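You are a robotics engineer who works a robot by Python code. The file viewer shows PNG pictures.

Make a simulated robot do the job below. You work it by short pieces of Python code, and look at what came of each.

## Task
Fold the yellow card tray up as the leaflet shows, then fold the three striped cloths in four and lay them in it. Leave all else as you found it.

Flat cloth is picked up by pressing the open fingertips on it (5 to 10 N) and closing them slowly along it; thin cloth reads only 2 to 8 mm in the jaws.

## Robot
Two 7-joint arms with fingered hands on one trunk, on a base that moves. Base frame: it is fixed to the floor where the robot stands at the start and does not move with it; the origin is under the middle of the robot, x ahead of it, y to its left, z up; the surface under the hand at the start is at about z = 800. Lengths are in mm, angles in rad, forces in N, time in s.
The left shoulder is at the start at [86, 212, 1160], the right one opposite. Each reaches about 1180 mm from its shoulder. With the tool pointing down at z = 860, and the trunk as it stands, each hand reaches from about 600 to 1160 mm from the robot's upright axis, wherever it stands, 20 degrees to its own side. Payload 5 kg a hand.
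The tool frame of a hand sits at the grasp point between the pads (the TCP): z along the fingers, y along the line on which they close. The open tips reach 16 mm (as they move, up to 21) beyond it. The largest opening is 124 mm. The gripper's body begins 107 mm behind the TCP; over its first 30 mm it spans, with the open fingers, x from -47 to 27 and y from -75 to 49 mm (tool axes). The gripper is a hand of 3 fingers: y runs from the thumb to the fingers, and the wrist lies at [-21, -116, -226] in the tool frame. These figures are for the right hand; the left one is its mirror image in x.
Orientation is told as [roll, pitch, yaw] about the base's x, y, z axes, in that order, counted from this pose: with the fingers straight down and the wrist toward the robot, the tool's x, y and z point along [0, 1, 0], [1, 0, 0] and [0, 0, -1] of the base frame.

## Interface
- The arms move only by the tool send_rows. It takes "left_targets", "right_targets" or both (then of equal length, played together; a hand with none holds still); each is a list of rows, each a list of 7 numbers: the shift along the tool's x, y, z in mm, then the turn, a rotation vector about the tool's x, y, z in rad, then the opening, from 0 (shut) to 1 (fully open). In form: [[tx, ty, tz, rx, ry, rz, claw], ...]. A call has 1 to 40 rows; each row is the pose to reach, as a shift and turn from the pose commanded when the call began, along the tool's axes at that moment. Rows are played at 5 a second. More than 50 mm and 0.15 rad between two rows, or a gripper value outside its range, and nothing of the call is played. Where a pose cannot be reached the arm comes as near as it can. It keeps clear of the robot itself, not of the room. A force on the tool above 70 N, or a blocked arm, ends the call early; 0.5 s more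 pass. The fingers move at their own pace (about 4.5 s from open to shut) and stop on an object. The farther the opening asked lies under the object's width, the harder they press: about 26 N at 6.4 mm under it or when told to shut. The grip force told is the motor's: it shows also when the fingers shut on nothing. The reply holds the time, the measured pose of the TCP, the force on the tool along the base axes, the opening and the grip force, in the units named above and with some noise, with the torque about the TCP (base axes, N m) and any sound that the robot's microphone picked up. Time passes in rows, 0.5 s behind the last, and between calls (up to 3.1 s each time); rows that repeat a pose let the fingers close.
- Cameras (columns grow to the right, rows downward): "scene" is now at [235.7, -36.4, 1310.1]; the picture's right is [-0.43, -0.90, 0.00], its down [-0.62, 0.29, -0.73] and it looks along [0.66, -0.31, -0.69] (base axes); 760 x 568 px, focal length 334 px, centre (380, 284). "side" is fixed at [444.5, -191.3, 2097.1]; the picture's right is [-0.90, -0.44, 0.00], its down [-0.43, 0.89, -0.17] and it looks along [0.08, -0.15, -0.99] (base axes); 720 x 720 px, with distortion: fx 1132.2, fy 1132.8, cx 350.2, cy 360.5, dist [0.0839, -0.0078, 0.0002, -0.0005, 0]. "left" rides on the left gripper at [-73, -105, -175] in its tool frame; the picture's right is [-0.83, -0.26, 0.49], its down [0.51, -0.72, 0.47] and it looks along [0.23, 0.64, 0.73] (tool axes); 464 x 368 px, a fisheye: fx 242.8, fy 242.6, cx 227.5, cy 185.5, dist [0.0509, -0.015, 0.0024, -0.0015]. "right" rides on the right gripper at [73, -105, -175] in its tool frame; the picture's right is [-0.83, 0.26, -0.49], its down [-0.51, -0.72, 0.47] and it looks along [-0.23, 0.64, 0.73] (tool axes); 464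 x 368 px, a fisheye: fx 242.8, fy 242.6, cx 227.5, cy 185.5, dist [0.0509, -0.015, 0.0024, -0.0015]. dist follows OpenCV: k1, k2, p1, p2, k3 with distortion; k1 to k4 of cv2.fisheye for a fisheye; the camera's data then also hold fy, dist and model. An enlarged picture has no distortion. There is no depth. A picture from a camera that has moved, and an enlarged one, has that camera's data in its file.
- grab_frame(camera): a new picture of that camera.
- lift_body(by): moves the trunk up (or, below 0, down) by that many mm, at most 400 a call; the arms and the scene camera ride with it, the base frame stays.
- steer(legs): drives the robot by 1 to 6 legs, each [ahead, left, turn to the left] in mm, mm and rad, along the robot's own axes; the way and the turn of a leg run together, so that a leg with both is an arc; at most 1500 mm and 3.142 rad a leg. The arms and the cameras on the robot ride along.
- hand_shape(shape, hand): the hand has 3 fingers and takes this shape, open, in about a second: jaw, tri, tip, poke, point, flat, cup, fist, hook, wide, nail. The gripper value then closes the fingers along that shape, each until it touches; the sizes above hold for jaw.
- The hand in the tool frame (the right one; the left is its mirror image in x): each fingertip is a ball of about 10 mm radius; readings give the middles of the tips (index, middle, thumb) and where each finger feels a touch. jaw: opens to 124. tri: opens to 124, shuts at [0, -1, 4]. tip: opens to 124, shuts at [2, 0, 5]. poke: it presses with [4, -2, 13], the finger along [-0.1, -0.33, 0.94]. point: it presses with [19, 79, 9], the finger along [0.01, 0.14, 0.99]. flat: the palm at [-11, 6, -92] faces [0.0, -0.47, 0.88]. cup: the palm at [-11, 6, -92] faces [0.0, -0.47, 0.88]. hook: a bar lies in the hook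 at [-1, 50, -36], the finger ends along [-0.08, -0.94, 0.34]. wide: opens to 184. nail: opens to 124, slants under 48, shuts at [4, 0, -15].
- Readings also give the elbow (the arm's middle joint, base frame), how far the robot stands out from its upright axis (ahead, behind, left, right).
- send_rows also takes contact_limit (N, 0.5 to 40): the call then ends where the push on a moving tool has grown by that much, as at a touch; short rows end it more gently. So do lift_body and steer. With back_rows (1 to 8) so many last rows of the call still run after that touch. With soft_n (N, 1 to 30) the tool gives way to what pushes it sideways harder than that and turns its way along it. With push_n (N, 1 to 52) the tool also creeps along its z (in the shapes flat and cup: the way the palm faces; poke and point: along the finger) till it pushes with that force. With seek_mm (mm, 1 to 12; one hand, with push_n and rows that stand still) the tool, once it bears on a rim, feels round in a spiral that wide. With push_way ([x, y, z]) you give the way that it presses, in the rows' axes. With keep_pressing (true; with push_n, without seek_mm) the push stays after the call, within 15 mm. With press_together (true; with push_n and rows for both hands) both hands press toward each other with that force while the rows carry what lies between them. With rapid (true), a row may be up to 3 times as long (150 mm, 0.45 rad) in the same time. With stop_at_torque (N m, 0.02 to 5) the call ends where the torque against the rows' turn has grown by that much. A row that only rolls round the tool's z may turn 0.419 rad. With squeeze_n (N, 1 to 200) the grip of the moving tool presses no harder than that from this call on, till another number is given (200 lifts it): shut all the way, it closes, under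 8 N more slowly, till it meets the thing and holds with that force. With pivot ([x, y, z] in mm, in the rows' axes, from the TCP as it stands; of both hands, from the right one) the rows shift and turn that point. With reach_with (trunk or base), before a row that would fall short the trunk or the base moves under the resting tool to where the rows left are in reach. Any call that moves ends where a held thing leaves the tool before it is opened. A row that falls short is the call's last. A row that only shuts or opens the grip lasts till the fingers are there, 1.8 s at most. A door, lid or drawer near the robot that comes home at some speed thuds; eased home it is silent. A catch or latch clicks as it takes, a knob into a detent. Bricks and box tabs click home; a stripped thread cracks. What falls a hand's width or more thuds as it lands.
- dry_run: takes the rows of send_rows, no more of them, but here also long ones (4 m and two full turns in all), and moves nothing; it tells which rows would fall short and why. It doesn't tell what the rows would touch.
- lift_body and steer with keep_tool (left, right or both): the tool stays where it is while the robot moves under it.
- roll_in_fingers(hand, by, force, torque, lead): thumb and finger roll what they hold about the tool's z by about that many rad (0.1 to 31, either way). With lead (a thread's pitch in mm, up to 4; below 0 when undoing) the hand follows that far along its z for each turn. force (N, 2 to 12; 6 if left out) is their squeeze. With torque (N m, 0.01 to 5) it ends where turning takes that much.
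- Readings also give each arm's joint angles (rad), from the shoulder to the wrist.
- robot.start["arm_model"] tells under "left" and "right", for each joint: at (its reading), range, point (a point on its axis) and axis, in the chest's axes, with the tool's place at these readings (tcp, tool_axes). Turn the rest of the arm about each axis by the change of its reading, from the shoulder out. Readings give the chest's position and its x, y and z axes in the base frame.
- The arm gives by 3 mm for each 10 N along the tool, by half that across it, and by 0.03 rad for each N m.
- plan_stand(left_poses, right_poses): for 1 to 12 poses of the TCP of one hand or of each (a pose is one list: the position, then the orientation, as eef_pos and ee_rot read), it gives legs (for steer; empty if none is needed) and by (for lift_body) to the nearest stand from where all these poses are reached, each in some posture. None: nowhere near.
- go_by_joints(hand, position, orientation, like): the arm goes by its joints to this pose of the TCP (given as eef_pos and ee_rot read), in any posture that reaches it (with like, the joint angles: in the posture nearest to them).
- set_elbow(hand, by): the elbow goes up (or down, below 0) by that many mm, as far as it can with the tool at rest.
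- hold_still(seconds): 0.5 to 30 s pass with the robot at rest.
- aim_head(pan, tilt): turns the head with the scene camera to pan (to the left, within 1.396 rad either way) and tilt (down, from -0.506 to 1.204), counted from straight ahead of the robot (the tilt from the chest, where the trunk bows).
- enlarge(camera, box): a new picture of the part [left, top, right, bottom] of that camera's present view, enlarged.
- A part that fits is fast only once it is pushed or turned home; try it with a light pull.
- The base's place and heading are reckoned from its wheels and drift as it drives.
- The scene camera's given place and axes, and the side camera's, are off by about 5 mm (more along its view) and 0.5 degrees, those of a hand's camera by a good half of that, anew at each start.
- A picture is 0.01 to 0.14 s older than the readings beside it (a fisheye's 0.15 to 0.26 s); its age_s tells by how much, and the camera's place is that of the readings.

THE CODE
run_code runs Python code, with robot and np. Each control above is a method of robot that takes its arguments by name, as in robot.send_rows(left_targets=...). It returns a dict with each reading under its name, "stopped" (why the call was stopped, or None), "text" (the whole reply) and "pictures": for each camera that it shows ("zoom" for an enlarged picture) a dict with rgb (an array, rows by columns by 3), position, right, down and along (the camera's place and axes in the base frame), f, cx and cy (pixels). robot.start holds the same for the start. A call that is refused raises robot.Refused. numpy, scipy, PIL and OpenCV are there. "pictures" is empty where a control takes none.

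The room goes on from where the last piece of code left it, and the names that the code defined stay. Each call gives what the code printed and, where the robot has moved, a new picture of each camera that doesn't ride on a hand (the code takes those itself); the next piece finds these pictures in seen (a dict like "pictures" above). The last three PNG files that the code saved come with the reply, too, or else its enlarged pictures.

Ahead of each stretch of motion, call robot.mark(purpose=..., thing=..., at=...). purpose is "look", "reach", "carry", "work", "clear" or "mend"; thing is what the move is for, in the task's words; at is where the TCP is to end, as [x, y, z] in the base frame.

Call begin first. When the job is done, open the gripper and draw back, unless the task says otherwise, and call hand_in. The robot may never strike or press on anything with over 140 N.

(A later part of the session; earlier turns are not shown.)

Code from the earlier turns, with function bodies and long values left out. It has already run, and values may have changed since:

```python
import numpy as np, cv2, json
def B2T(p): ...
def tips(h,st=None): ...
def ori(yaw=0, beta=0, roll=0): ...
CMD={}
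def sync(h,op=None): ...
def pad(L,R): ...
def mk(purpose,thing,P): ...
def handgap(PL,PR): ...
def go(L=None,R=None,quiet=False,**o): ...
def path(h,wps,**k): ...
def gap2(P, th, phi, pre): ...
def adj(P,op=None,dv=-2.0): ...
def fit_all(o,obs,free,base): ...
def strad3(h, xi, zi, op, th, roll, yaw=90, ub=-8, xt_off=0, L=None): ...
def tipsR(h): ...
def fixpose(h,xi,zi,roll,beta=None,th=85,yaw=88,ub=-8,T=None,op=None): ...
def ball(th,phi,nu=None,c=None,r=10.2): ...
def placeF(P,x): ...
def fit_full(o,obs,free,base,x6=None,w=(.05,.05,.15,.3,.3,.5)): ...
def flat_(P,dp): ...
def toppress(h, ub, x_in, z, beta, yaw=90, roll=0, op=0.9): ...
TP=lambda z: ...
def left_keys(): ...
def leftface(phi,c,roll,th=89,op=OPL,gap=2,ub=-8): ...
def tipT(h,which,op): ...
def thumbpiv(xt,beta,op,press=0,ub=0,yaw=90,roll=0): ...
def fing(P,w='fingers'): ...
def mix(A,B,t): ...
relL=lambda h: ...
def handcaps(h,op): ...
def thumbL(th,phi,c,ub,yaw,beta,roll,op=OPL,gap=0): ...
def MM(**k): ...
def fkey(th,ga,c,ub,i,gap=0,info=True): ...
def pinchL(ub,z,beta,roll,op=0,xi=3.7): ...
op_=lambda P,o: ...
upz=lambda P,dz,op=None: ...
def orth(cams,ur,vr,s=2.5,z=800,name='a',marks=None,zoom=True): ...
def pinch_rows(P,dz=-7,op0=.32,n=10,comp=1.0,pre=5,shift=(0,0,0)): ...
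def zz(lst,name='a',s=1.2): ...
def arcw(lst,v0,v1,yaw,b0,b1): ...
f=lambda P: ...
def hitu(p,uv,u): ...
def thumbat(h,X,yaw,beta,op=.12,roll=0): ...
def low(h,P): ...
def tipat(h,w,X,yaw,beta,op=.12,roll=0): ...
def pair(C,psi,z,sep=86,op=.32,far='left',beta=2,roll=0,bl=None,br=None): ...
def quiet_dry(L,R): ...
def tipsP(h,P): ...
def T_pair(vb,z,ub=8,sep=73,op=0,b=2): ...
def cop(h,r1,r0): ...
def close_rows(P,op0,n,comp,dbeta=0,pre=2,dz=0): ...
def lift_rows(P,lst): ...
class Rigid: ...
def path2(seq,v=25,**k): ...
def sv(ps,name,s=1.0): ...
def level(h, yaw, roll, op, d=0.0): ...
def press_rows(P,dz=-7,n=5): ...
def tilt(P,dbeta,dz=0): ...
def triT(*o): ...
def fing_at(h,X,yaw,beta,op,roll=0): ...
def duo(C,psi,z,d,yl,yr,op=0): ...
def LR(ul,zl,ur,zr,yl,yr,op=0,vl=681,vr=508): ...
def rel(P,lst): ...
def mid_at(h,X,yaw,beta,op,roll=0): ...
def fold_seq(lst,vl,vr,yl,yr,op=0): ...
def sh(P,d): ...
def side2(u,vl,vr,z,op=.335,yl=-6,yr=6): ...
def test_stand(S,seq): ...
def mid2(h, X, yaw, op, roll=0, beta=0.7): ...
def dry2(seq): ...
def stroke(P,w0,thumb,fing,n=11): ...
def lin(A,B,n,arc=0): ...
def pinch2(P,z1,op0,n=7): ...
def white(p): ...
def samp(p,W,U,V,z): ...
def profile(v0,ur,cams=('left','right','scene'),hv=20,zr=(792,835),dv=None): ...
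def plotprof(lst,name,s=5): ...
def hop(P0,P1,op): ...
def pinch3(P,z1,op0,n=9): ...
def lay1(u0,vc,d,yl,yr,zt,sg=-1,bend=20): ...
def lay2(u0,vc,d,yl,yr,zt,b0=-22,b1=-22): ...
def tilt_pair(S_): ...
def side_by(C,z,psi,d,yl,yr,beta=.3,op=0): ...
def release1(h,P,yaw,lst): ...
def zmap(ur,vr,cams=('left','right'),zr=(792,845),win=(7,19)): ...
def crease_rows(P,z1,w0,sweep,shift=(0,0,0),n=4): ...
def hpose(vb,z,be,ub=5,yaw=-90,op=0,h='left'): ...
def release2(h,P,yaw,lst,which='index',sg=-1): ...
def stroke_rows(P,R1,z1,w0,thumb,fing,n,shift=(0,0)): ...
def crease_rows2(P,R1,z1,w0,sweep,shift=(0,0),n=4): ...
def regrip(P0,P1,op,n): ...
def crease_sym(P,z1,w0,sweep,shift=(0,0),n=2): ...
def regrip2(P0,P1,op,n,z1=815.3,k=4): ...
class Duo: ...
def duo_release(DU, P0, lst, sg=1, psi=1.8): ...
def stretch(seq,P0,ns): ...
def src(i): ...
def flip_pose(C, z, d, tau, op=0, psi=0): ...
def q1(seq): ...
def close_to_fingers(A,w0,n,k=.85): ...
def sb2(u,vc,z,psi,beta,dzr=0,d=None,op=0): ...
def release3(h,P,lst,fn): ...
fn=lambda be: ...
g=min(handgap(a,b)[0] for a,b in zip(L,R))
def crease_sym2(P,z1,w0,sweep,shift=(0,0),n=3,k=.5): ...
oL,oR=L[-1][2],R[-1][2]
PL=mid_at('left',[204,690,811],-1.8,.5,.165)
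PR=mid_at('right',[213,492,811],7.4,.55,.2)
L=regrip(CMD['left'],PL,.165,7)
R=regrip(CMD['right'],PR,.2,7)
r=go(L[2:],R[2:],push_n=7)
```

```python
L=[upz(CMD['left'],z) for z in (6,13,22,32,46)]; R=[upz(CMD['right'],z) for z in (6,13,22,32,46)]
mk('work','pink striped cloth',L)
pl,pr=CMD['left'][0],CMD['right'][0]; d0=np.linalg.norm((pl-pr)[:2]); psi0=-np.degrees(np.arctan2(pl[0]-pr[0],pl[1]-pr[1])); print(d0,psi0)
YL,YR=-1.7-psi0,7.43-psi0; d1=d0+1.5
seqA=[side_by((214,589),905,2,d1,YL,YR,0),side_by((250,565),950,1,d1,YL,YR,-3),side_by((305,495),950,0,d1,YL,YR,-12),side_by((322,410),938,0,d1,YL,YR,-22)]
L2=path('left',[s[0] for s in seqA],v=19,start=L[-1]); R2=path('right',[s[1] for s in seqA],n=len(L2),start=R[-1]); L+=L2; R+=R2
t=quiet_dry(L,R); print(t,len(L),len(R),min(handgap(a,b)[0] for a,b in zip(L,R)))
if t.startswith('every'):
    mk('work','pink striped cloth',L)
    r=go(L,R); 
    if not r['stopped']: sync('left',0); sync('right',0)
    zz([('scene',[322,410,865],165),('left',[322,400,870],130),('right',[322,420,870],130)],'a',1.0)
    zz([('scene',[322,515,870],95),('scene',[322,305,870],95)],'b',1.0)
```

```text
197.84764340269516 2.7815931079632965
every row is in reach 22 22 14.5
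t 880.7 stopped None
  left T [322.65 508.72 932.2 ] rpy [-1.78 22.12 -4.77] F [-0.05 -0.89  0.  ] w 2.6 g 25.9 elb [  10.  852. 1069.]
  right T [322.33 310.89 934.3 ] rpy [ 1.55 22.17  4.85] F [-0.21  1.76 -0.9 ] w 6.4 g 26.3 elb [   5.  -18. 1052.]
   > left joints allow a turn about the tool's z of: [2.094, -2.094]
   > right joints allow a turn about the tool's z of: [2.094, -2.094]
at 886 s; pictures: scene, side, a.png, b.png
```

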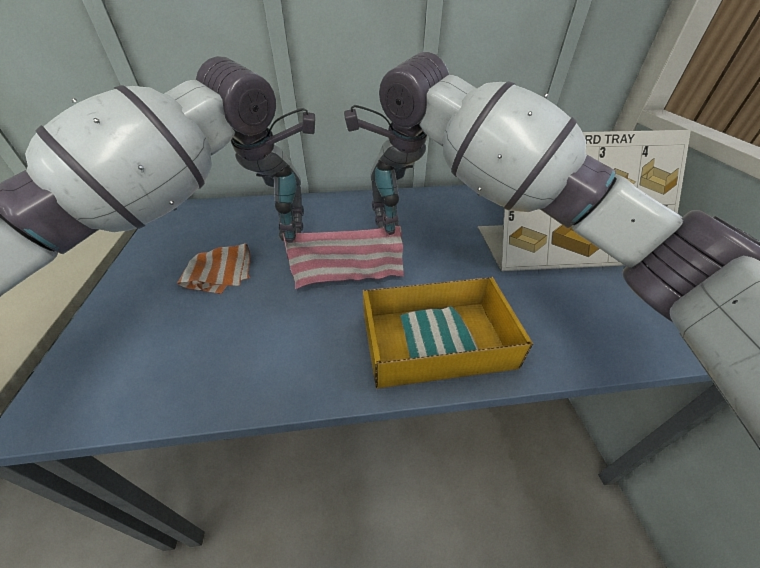

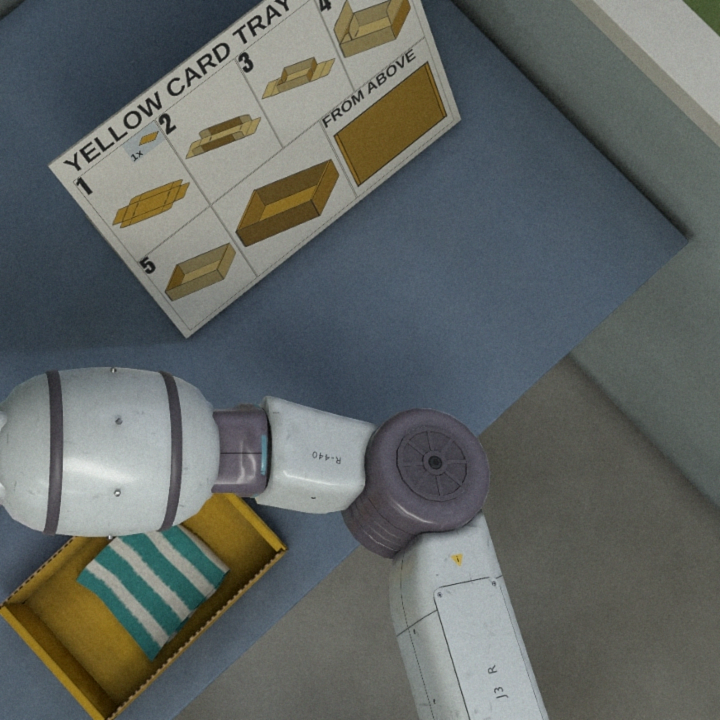

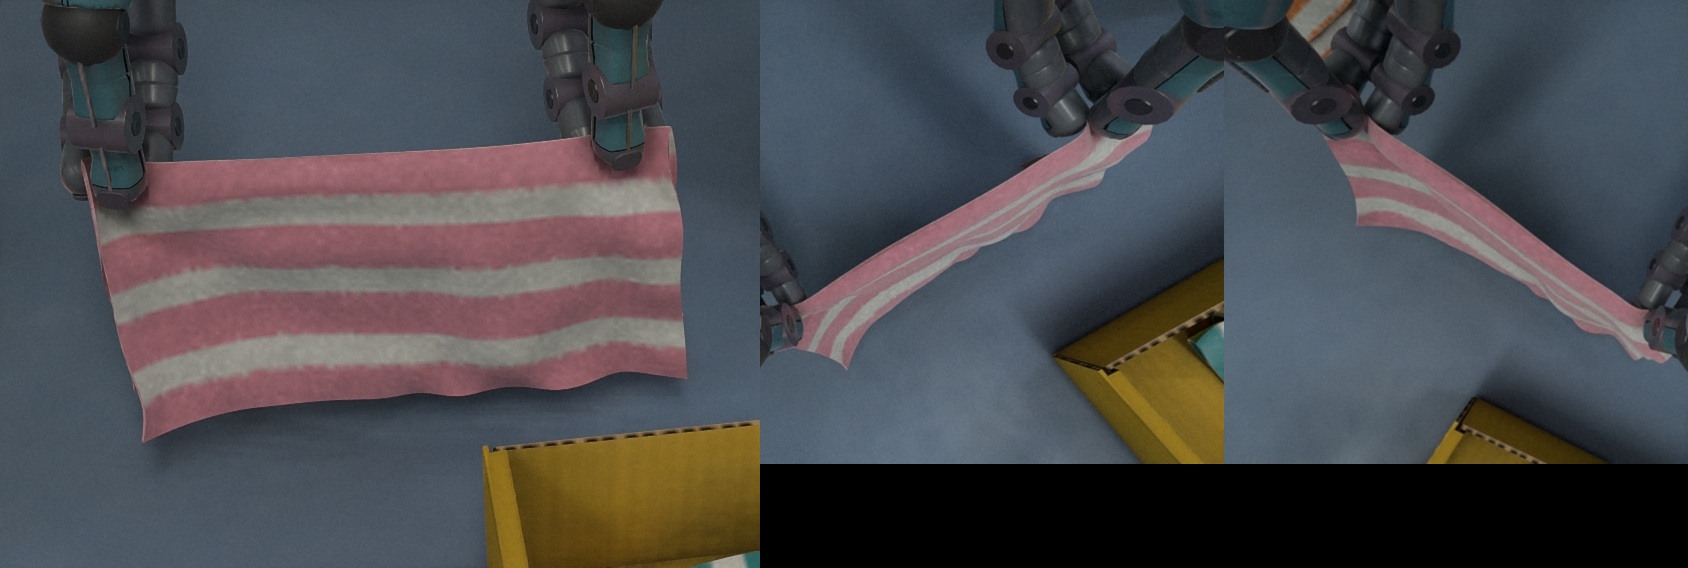

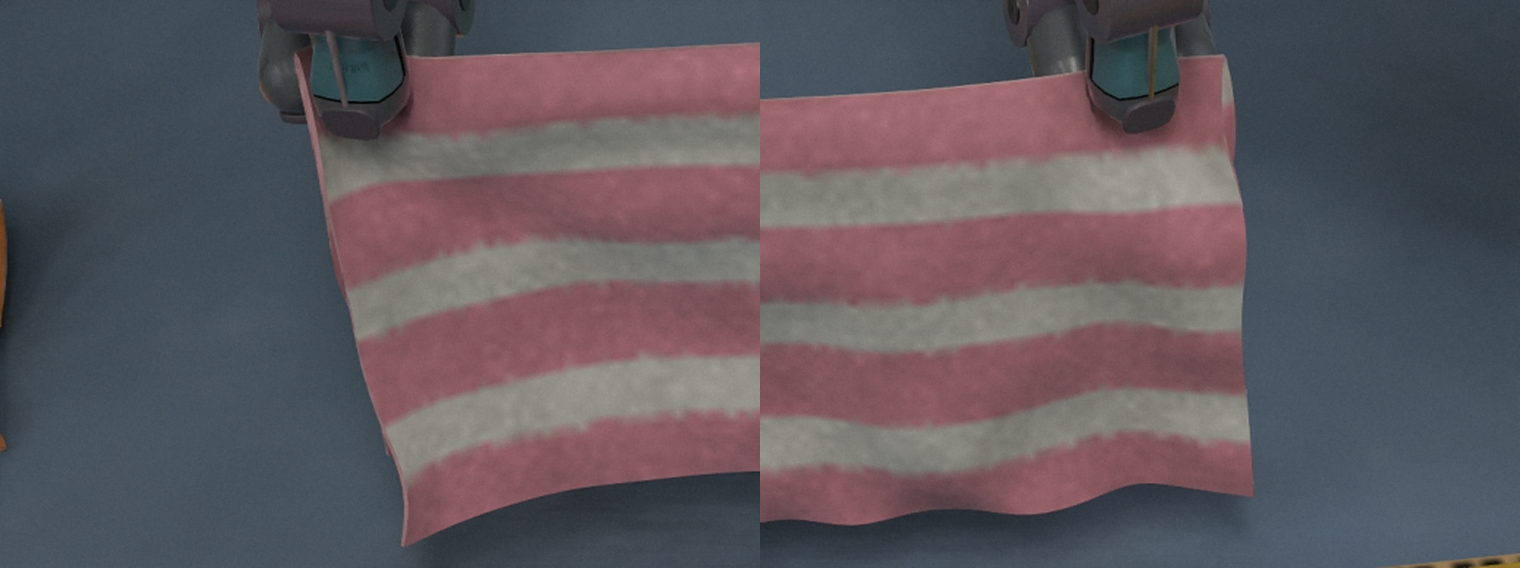

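```python
seqB=lay2(322,410,d1-3,YL,YR,912)
L,R=path2(seqB,v=13); print(len(L),quiet_dry(L,R))
mk('work','pink striped cloth',L)
r=go(L,R)
zz([('scene',[390,410,810],165)],'c',1.0)
if not r['stopped']:
    lst=[(0,0,.09,-21),(0,1,.16,-18),(1,2,.23,-14),(3,4,.29,-10),(4,9,.34,-6),(4,20,.335,-3),(0,36,.335,0)]
    L=release1('left',CMD['left'],YL,lst); R=release1('right',CMD['right'],YR,lst)
    L+=path('left',[(np.array([445,478,885.]),ori(-38,.4,-.5),.3)],v=22,start=L[-1]); R+=path('right',[(np.array([400,318,885.]),ori(42,.4,-.5),.3)],v=22,start=R[-1])
    L,R=pad(L,R); g=[handgap(a,b)[0] for a,b in zip(L,R)]; t=quiet_dry(L,R); print(len(L),g,t)
    if min(g)>4 and t.startswith('every'):
        mk('clear','pink striped cloth',L)
        r=go(L,R)
zz([('scene',[390,410,810],165),('left',[395,410,810],140),('right',[395,410,810],140)],'a',1.0)
orth(['scene','left','right'],(290,490),(260,560),s=2.0,z=802,name='b')
```

```text
15 every row is in reach
t 893.4 stopped None
  left T [439.14 508.14 823.1 ] rpy [-1.78 22.12 -4.77] F [-0.11 -0.26  0.  ] w 2.6 g 25.7 elb [  40.  766. 1043.]
  right T [439.29 312.03 822.2 ] rpy [ 1.89 22.12  5.03] F [-0.17  0.91 -0.6 ] w 6.4 g 26.1 elb [  36.   63. 1033.]
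   > left joints allow a turn about the tool's z of: [1.047, -1.222]
   > right joints allow a turn about the tool's z of: [1.222, -1.047]
15 [np.float64(11.4), np.float64(10.7), np.float64(9.9), np.float64(9.0), np.float64(8.3), np.float64(8.4), np.float64(9.0), np.float64(16.8), np.float64(32.9), np.float64(54.8), np.float64(77.2), np.float64(91.8), np.float64(82.1), np.float64(75.8), np.float64(73.0)] every row is in reach
t 898.5 stopped None
  left T [444.43 478.97 884.8 ] rpy [ -0.52   0.   -38.06] F [0.09 0.04 0.  ] w 37.4 g 0.1 elb [  15.  829. 1043.]
  right T [400.06 317.56 884.4 ] rpy [-0.29 -0.52 41.92] F [-0.45  0.03 -0.5 ] w 37.7 g 0.1 elb [ -18.  -44. 1026.]
   > left joints allow a turn about the tool's z of: [1.222, -2.618]
   > right joints allow a turn about the tool's z of: [3.316, -1.92]
at 898 s; pictures: scene, side, c.png, a.png, b.png
```

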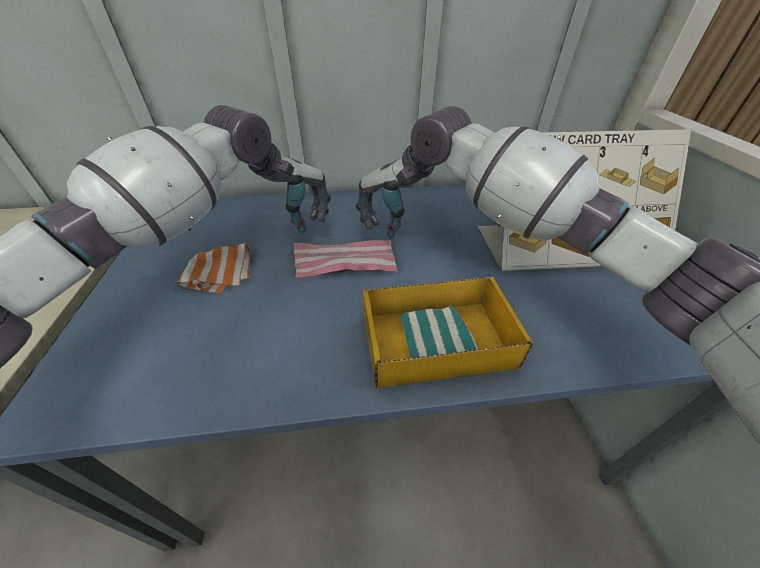

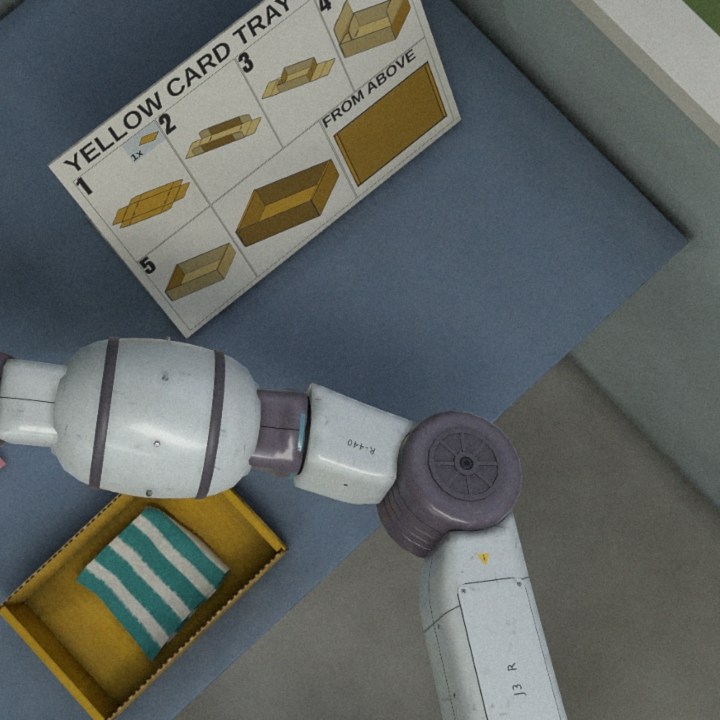

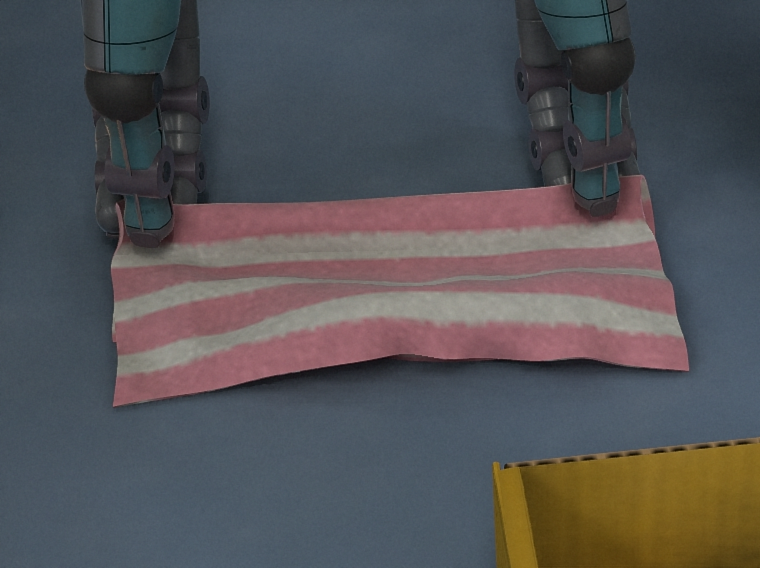

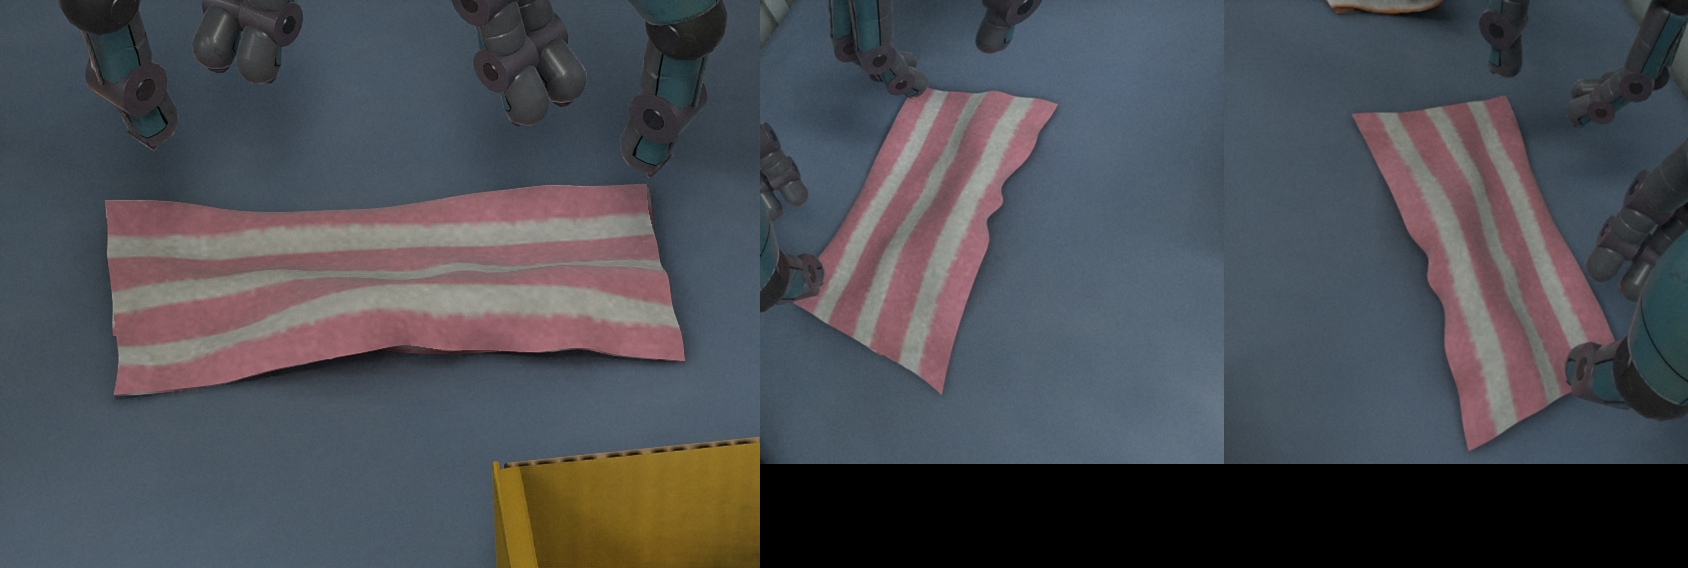

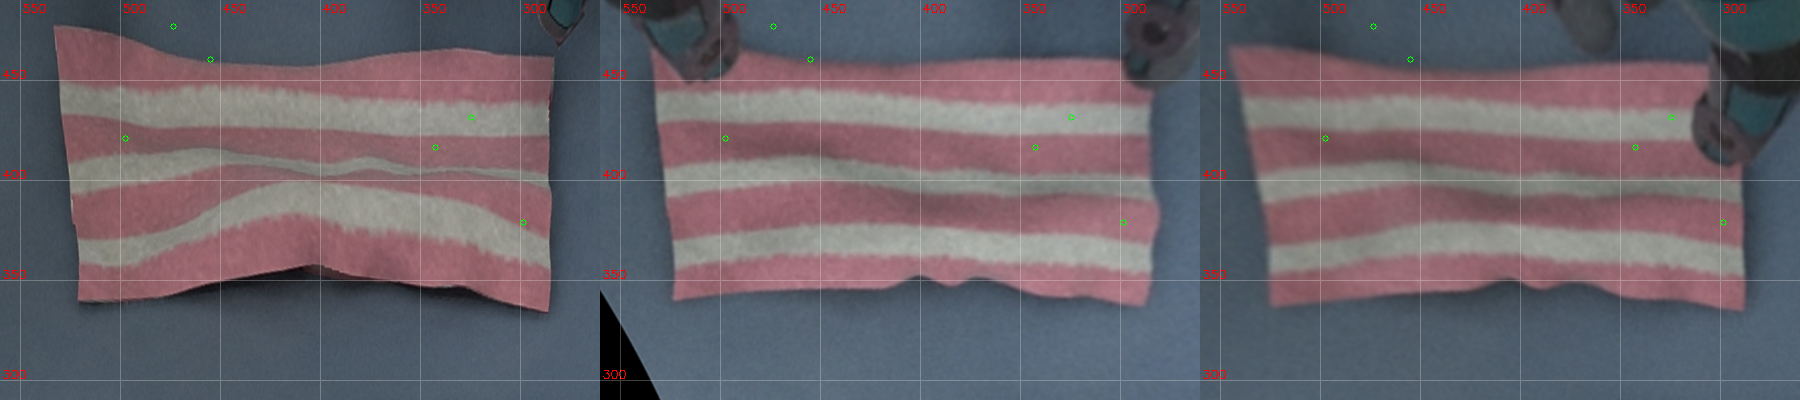

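```python
zz([('scene',[350,400,805],60),('scene',[380,520,805],55)],'a',1.25)
zz([('scene',[380,295,805],55),('left',[380,300,805],70),('right',[380,515,805],70)],'b',1.1)
zz([('side',[380,420,805],150)],'c',1.1)
```

```text
at 898 s; pictures: a.png, b.png, c.png
```

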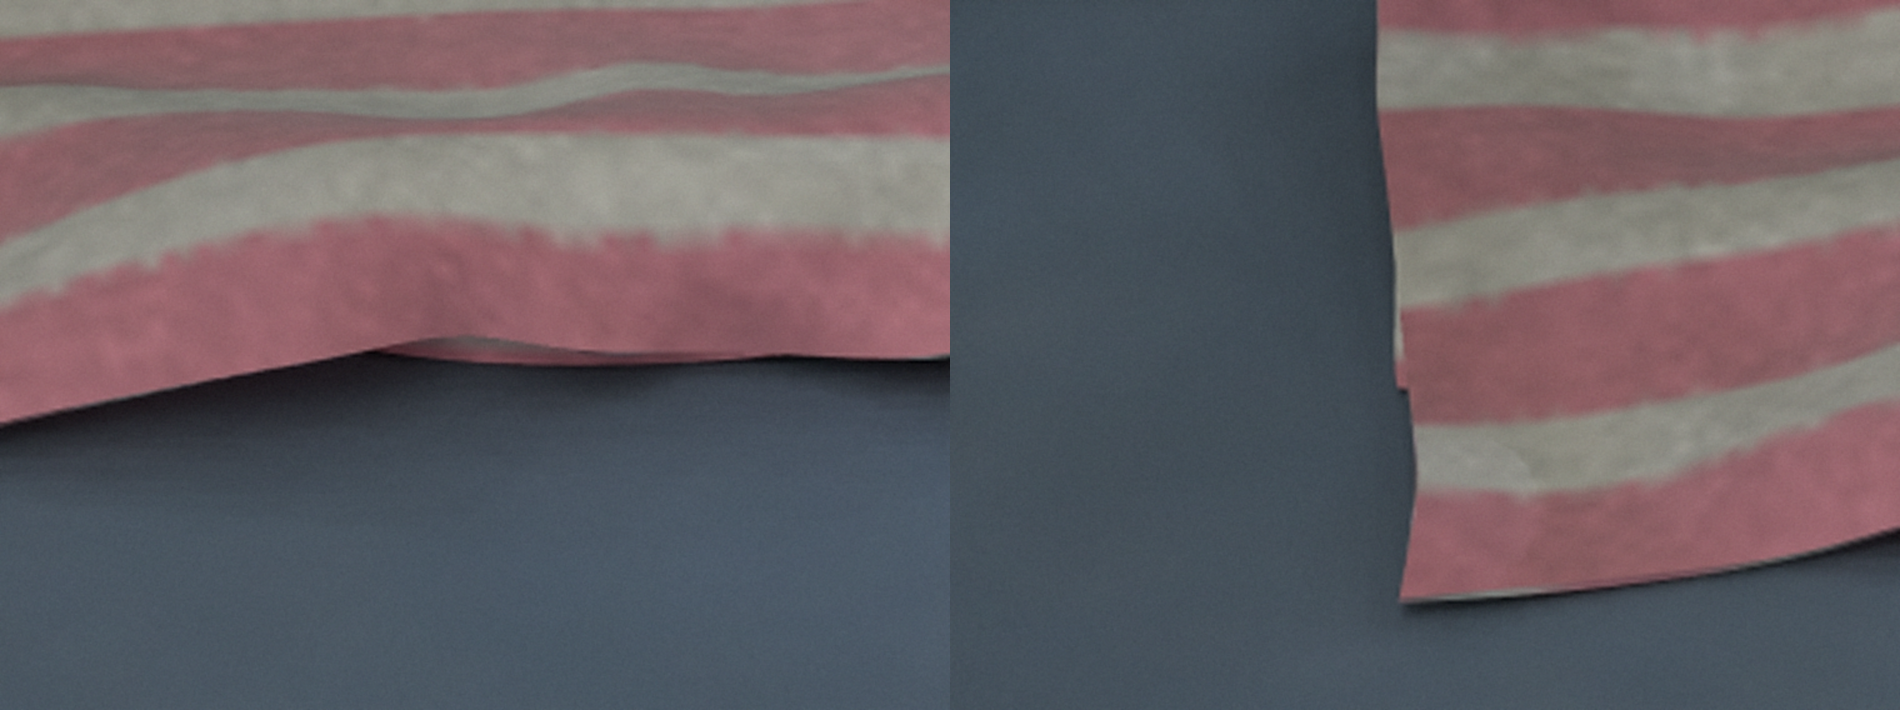

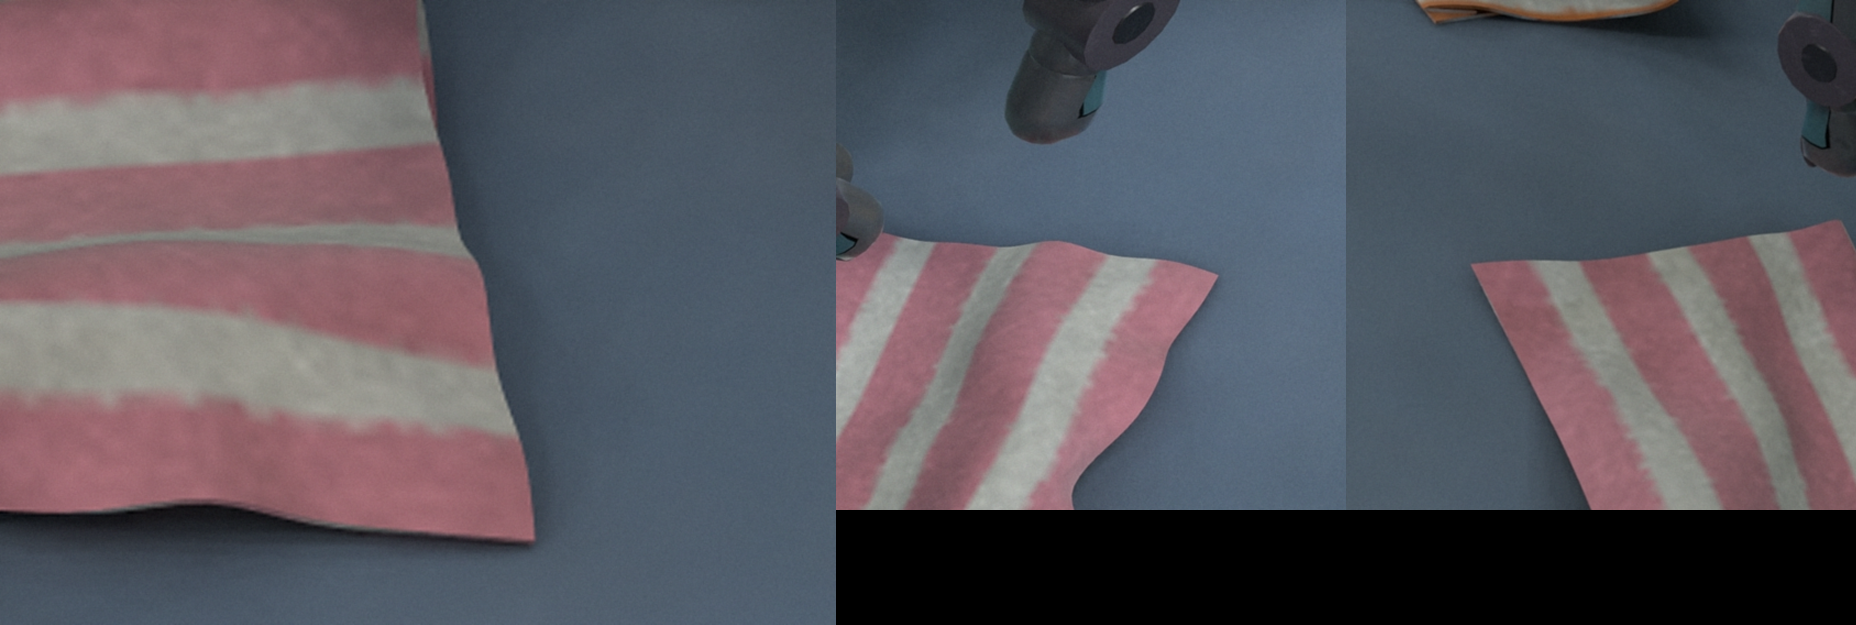

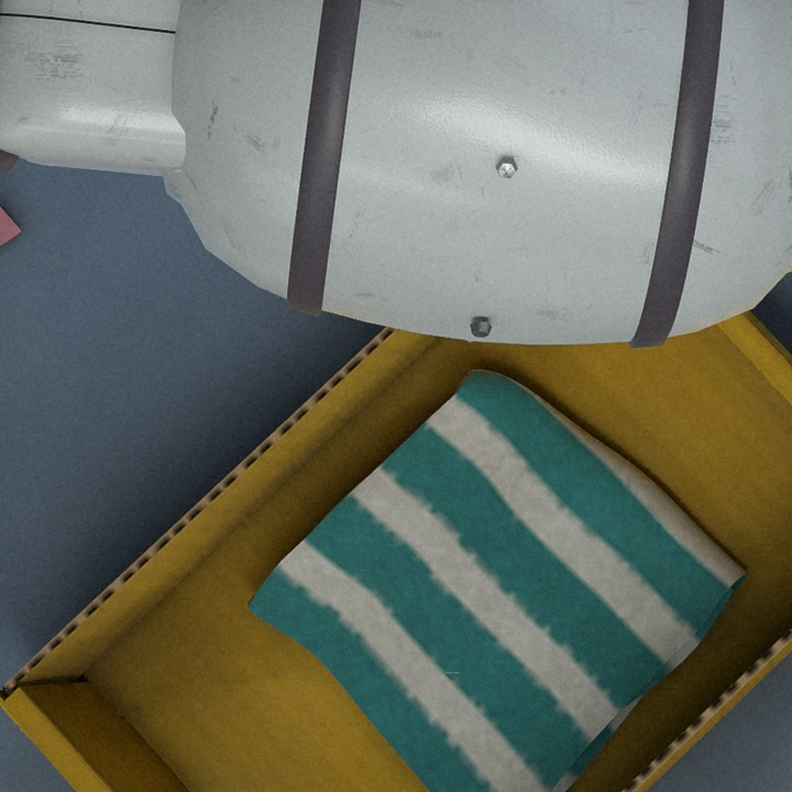

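```python
op=.195
PL=mid_at('left',[457,506,826],-6,.5,op); PR=mid_at('right',[451,309,826],3.2,.55,op)
print(tipsP('left',PL),tipsP('right',PR),handgap(PL,PR))
L,R=path2([((np.array([452,502,862.]),ori(-18,.5,0),.24),(np.array([432,308,862.]),ori(17,.5,0),.24)),(PL,PR)],v=16)
g=[handgap(a,b)[0] for a,b in zip(L,R)]; t=quiet_dry(L,R); print(len(L),np.round(g),t)
if min(g)>8 and t.startswith('every'):
    mk('mend','pink striped cloth',L)
    FREE=go(L,R); sync('left',op); sync('right',op)
    print(np.round(B2T(tips('left')),1),np.round(B2T(tips('right')),1))
    orth(['left','right','scene'],(390,500),(460,550),s=5,z=803,name='a')
    orth(['left','right','scene'],(390,500),(270,360),s=5,z=803,name='b')
    zz([('left',[450,310,805],50),('right',[455,505,805],50)],'c',1.4)
```

```text
[array([478.3, 495. , 825.6]), array([481.1, 519.1, 825.6]), array([434.7, 508.3, 826.4])] [array([472.8, 318.9, 825.6]), array([474.4, 294.8, 825.6]), array([428.6, 307.8, 826.4])] (np.float64(12.8), 'cam', 'cam')
8 [ 79.  90. 105.  91.  67.  42.  23.  13.] every row is in reach
t 900.7 stopped None
  left T [456.58 506.78 831.  ] rpy [ 0.29 -0.23 -6.26] F [-0.21  0.24 -0.2 ] w 22.9 g 0.0 elb [  10.  830. 1024.]
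  right T [451.24 308.76 829.4 ] rpy [ 0.   -0.29  2.91] F [-0.37 -0.16 -0.6 ] w 24.4 g 0.1 elb [  -2.   -3. 1005.]
   > left joints allow a turn about the tool's z of: [1.745, -1.92]
   > right joints allow a turn about the tool's z of: [2.094, -1.745]
[[476.4 497.  825.6]
 [479.3 520.4 826.6]
 [437.4 508.6 828. ]] [[473.3 317.8 824.7]
 [474.1 295.1 825.5]
 [428.9 307.8 825.8]]
at 901 s; pictures: scene, side, a.png, b.png, c.png
```

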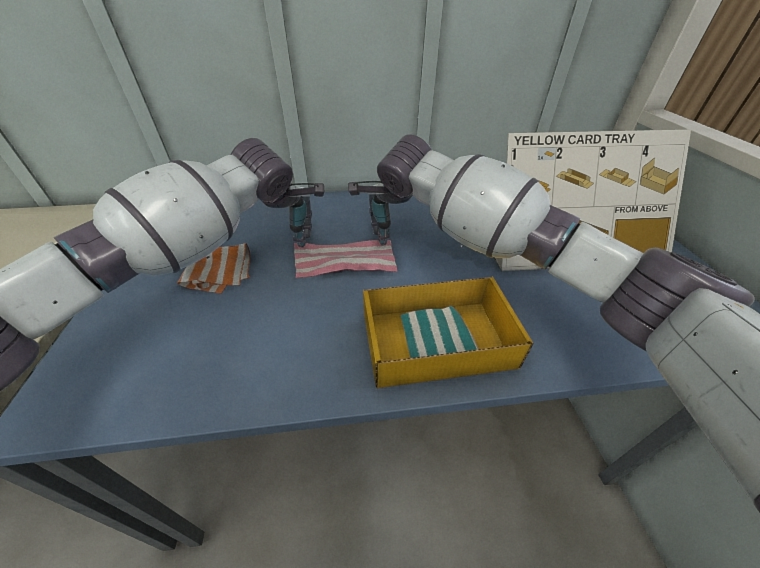

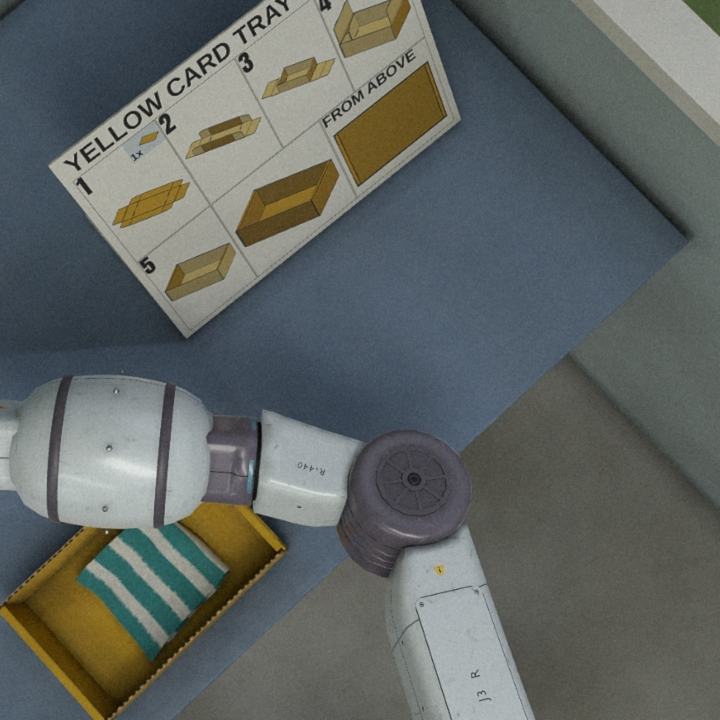

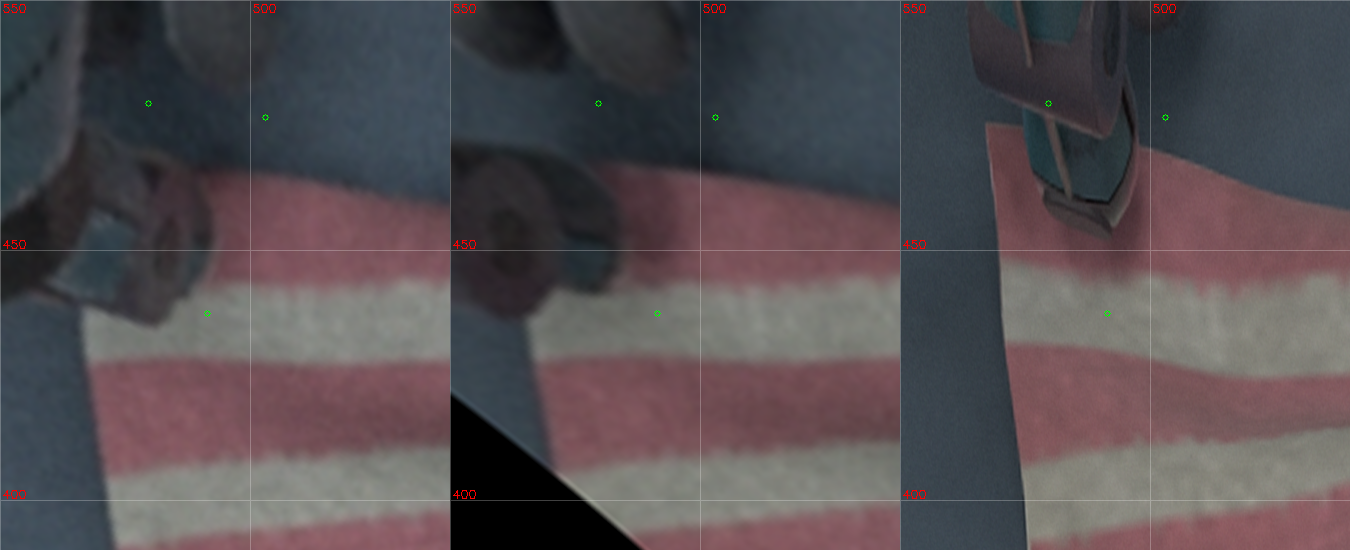

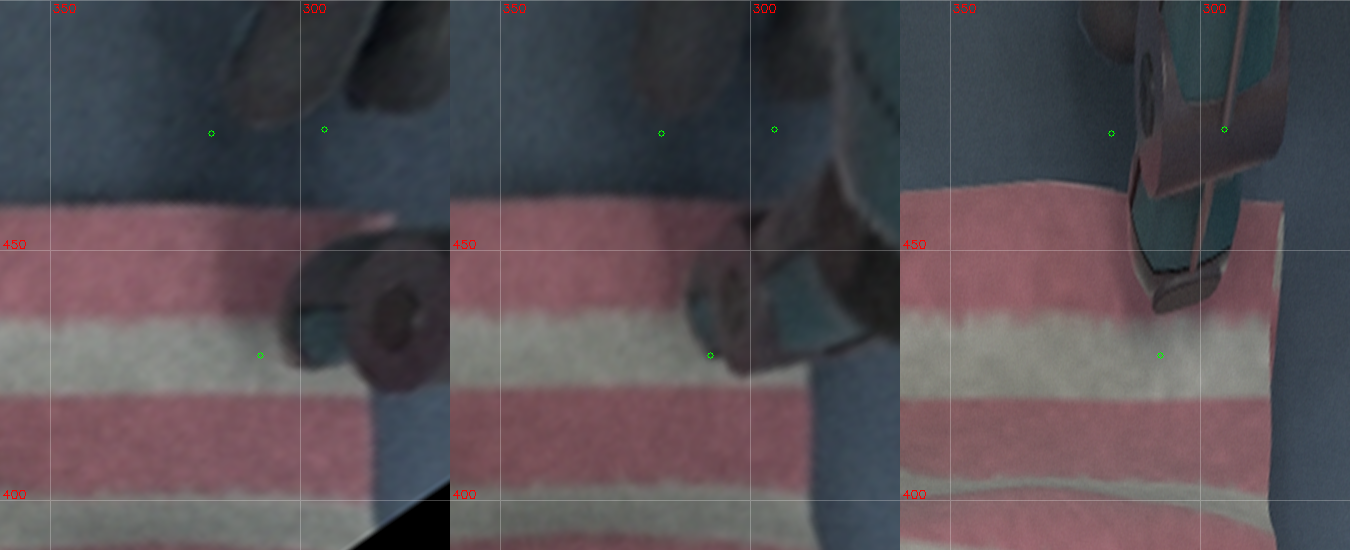

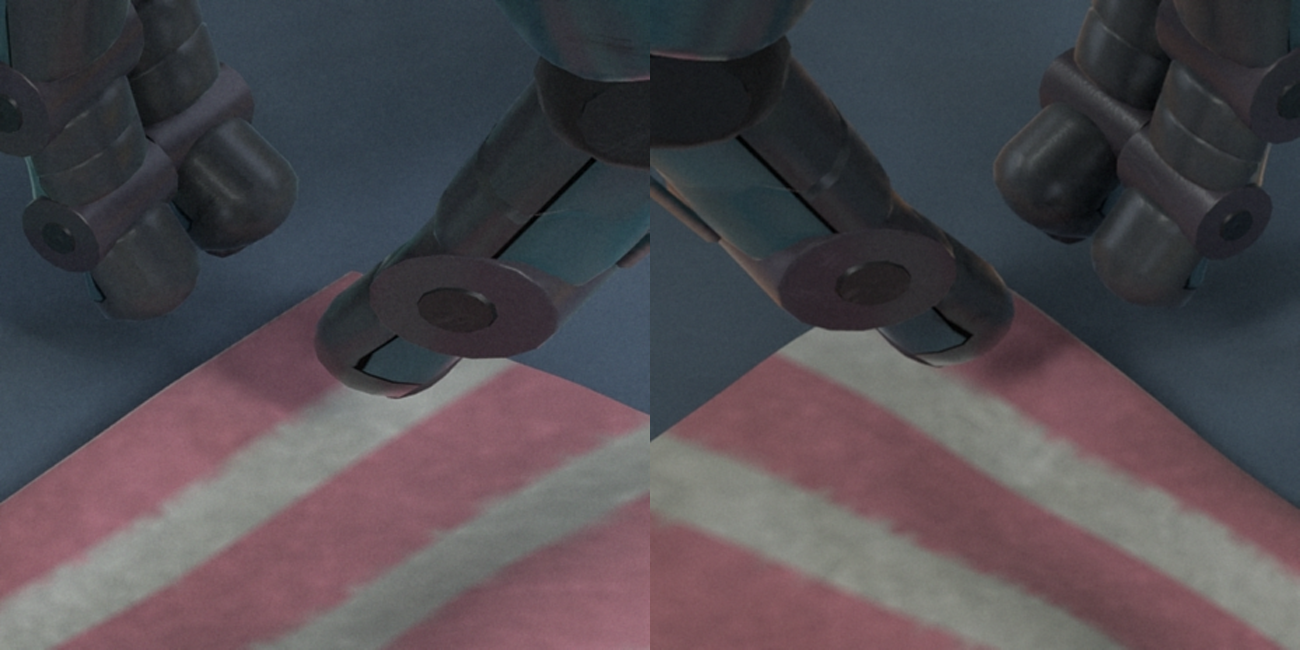

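```python
def fold_pinch(P,z1,w0,back=4,n=7,shift=0,dbeta=0):
    P=tilt(P,dbeta); y=P[1][:,1].copy(); y[2]=0; y/=np.linalg.norm(y)
    A=(np.array([*(P[0]+y*shift)[:2],z1]),P[1],w0/124)
    B=(A[0]-y*back,A[1],A[2])
    S_=[(p,R_,max(o,0)) for p,R_,o in stroke(B,w0,-w0*.08,-w0*.92,n)]
    return lin(P,A,3)+[A]+lin(A,B,2)+S_+[op_(S_[-1],0)]*2
L=fold_pinch(CMD['left'],814.5,24,shift=-.5,dbeta=0); R=fold_pinch(CMD['right'],814.5,24,shift=0,dbeta=0)
mk('mend','pink striped cloth',L)
r=go(L,R,push_n=6.5); CMD['left']=op_(CMD['left'],0); CMD['right']=op_(CMD['right'],0); print(r['left_fingertips'],r['right_fingertips'])
zz([('scene',[400,410,810],150),('left',[440,330,810],60),('right',[445,490,810],60)],'a',1.1)
orth(['scene','left','right'],(290,490),(260,560),s=2.0,z=802,name='b')
```

```text
t 904.2 stopped None
  left T [442.87 507.55 813.4 ] rpy [ 0.23 -0.52 -6.38] F [1.05 0.34 7.9 ] w 6.1 g 25.8 elb [   1.  837. 1010.]
  right T [437.59 307.61 812.4 ] rpy [ 0.06 -0.69  2.85] F [ 0.94 -0.68  6.5 ] w 8.1 g 26.3 elb [-10. -11. 991.]
   > left_mean force: [1.07, -0.55, 7.55]
   > left_touch: [[-14.9, 11.1, 15.2], -, -]
   > right_mean force: [1.04, -0.49, 6.36]
   > right_touch: [[14.8, 10.2, 14.8], -, -]
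   > left joints allow a turn about the tool's z of: [1.745, -2.094]
   > right joints allow a turn about the tool's z of: [2.094, -1.92]
[[-9.3, 11.3, 3.9], [15.9, 8.4, 2.9], [-0.7, -7.2, 0.4]] [[9.5, 10.7, 3.8], [-15.4, 10.3, 2.5], [0.7, -8.2, 0.8]]
at 905 s; pictures: scene, side, a.png, b.png
```

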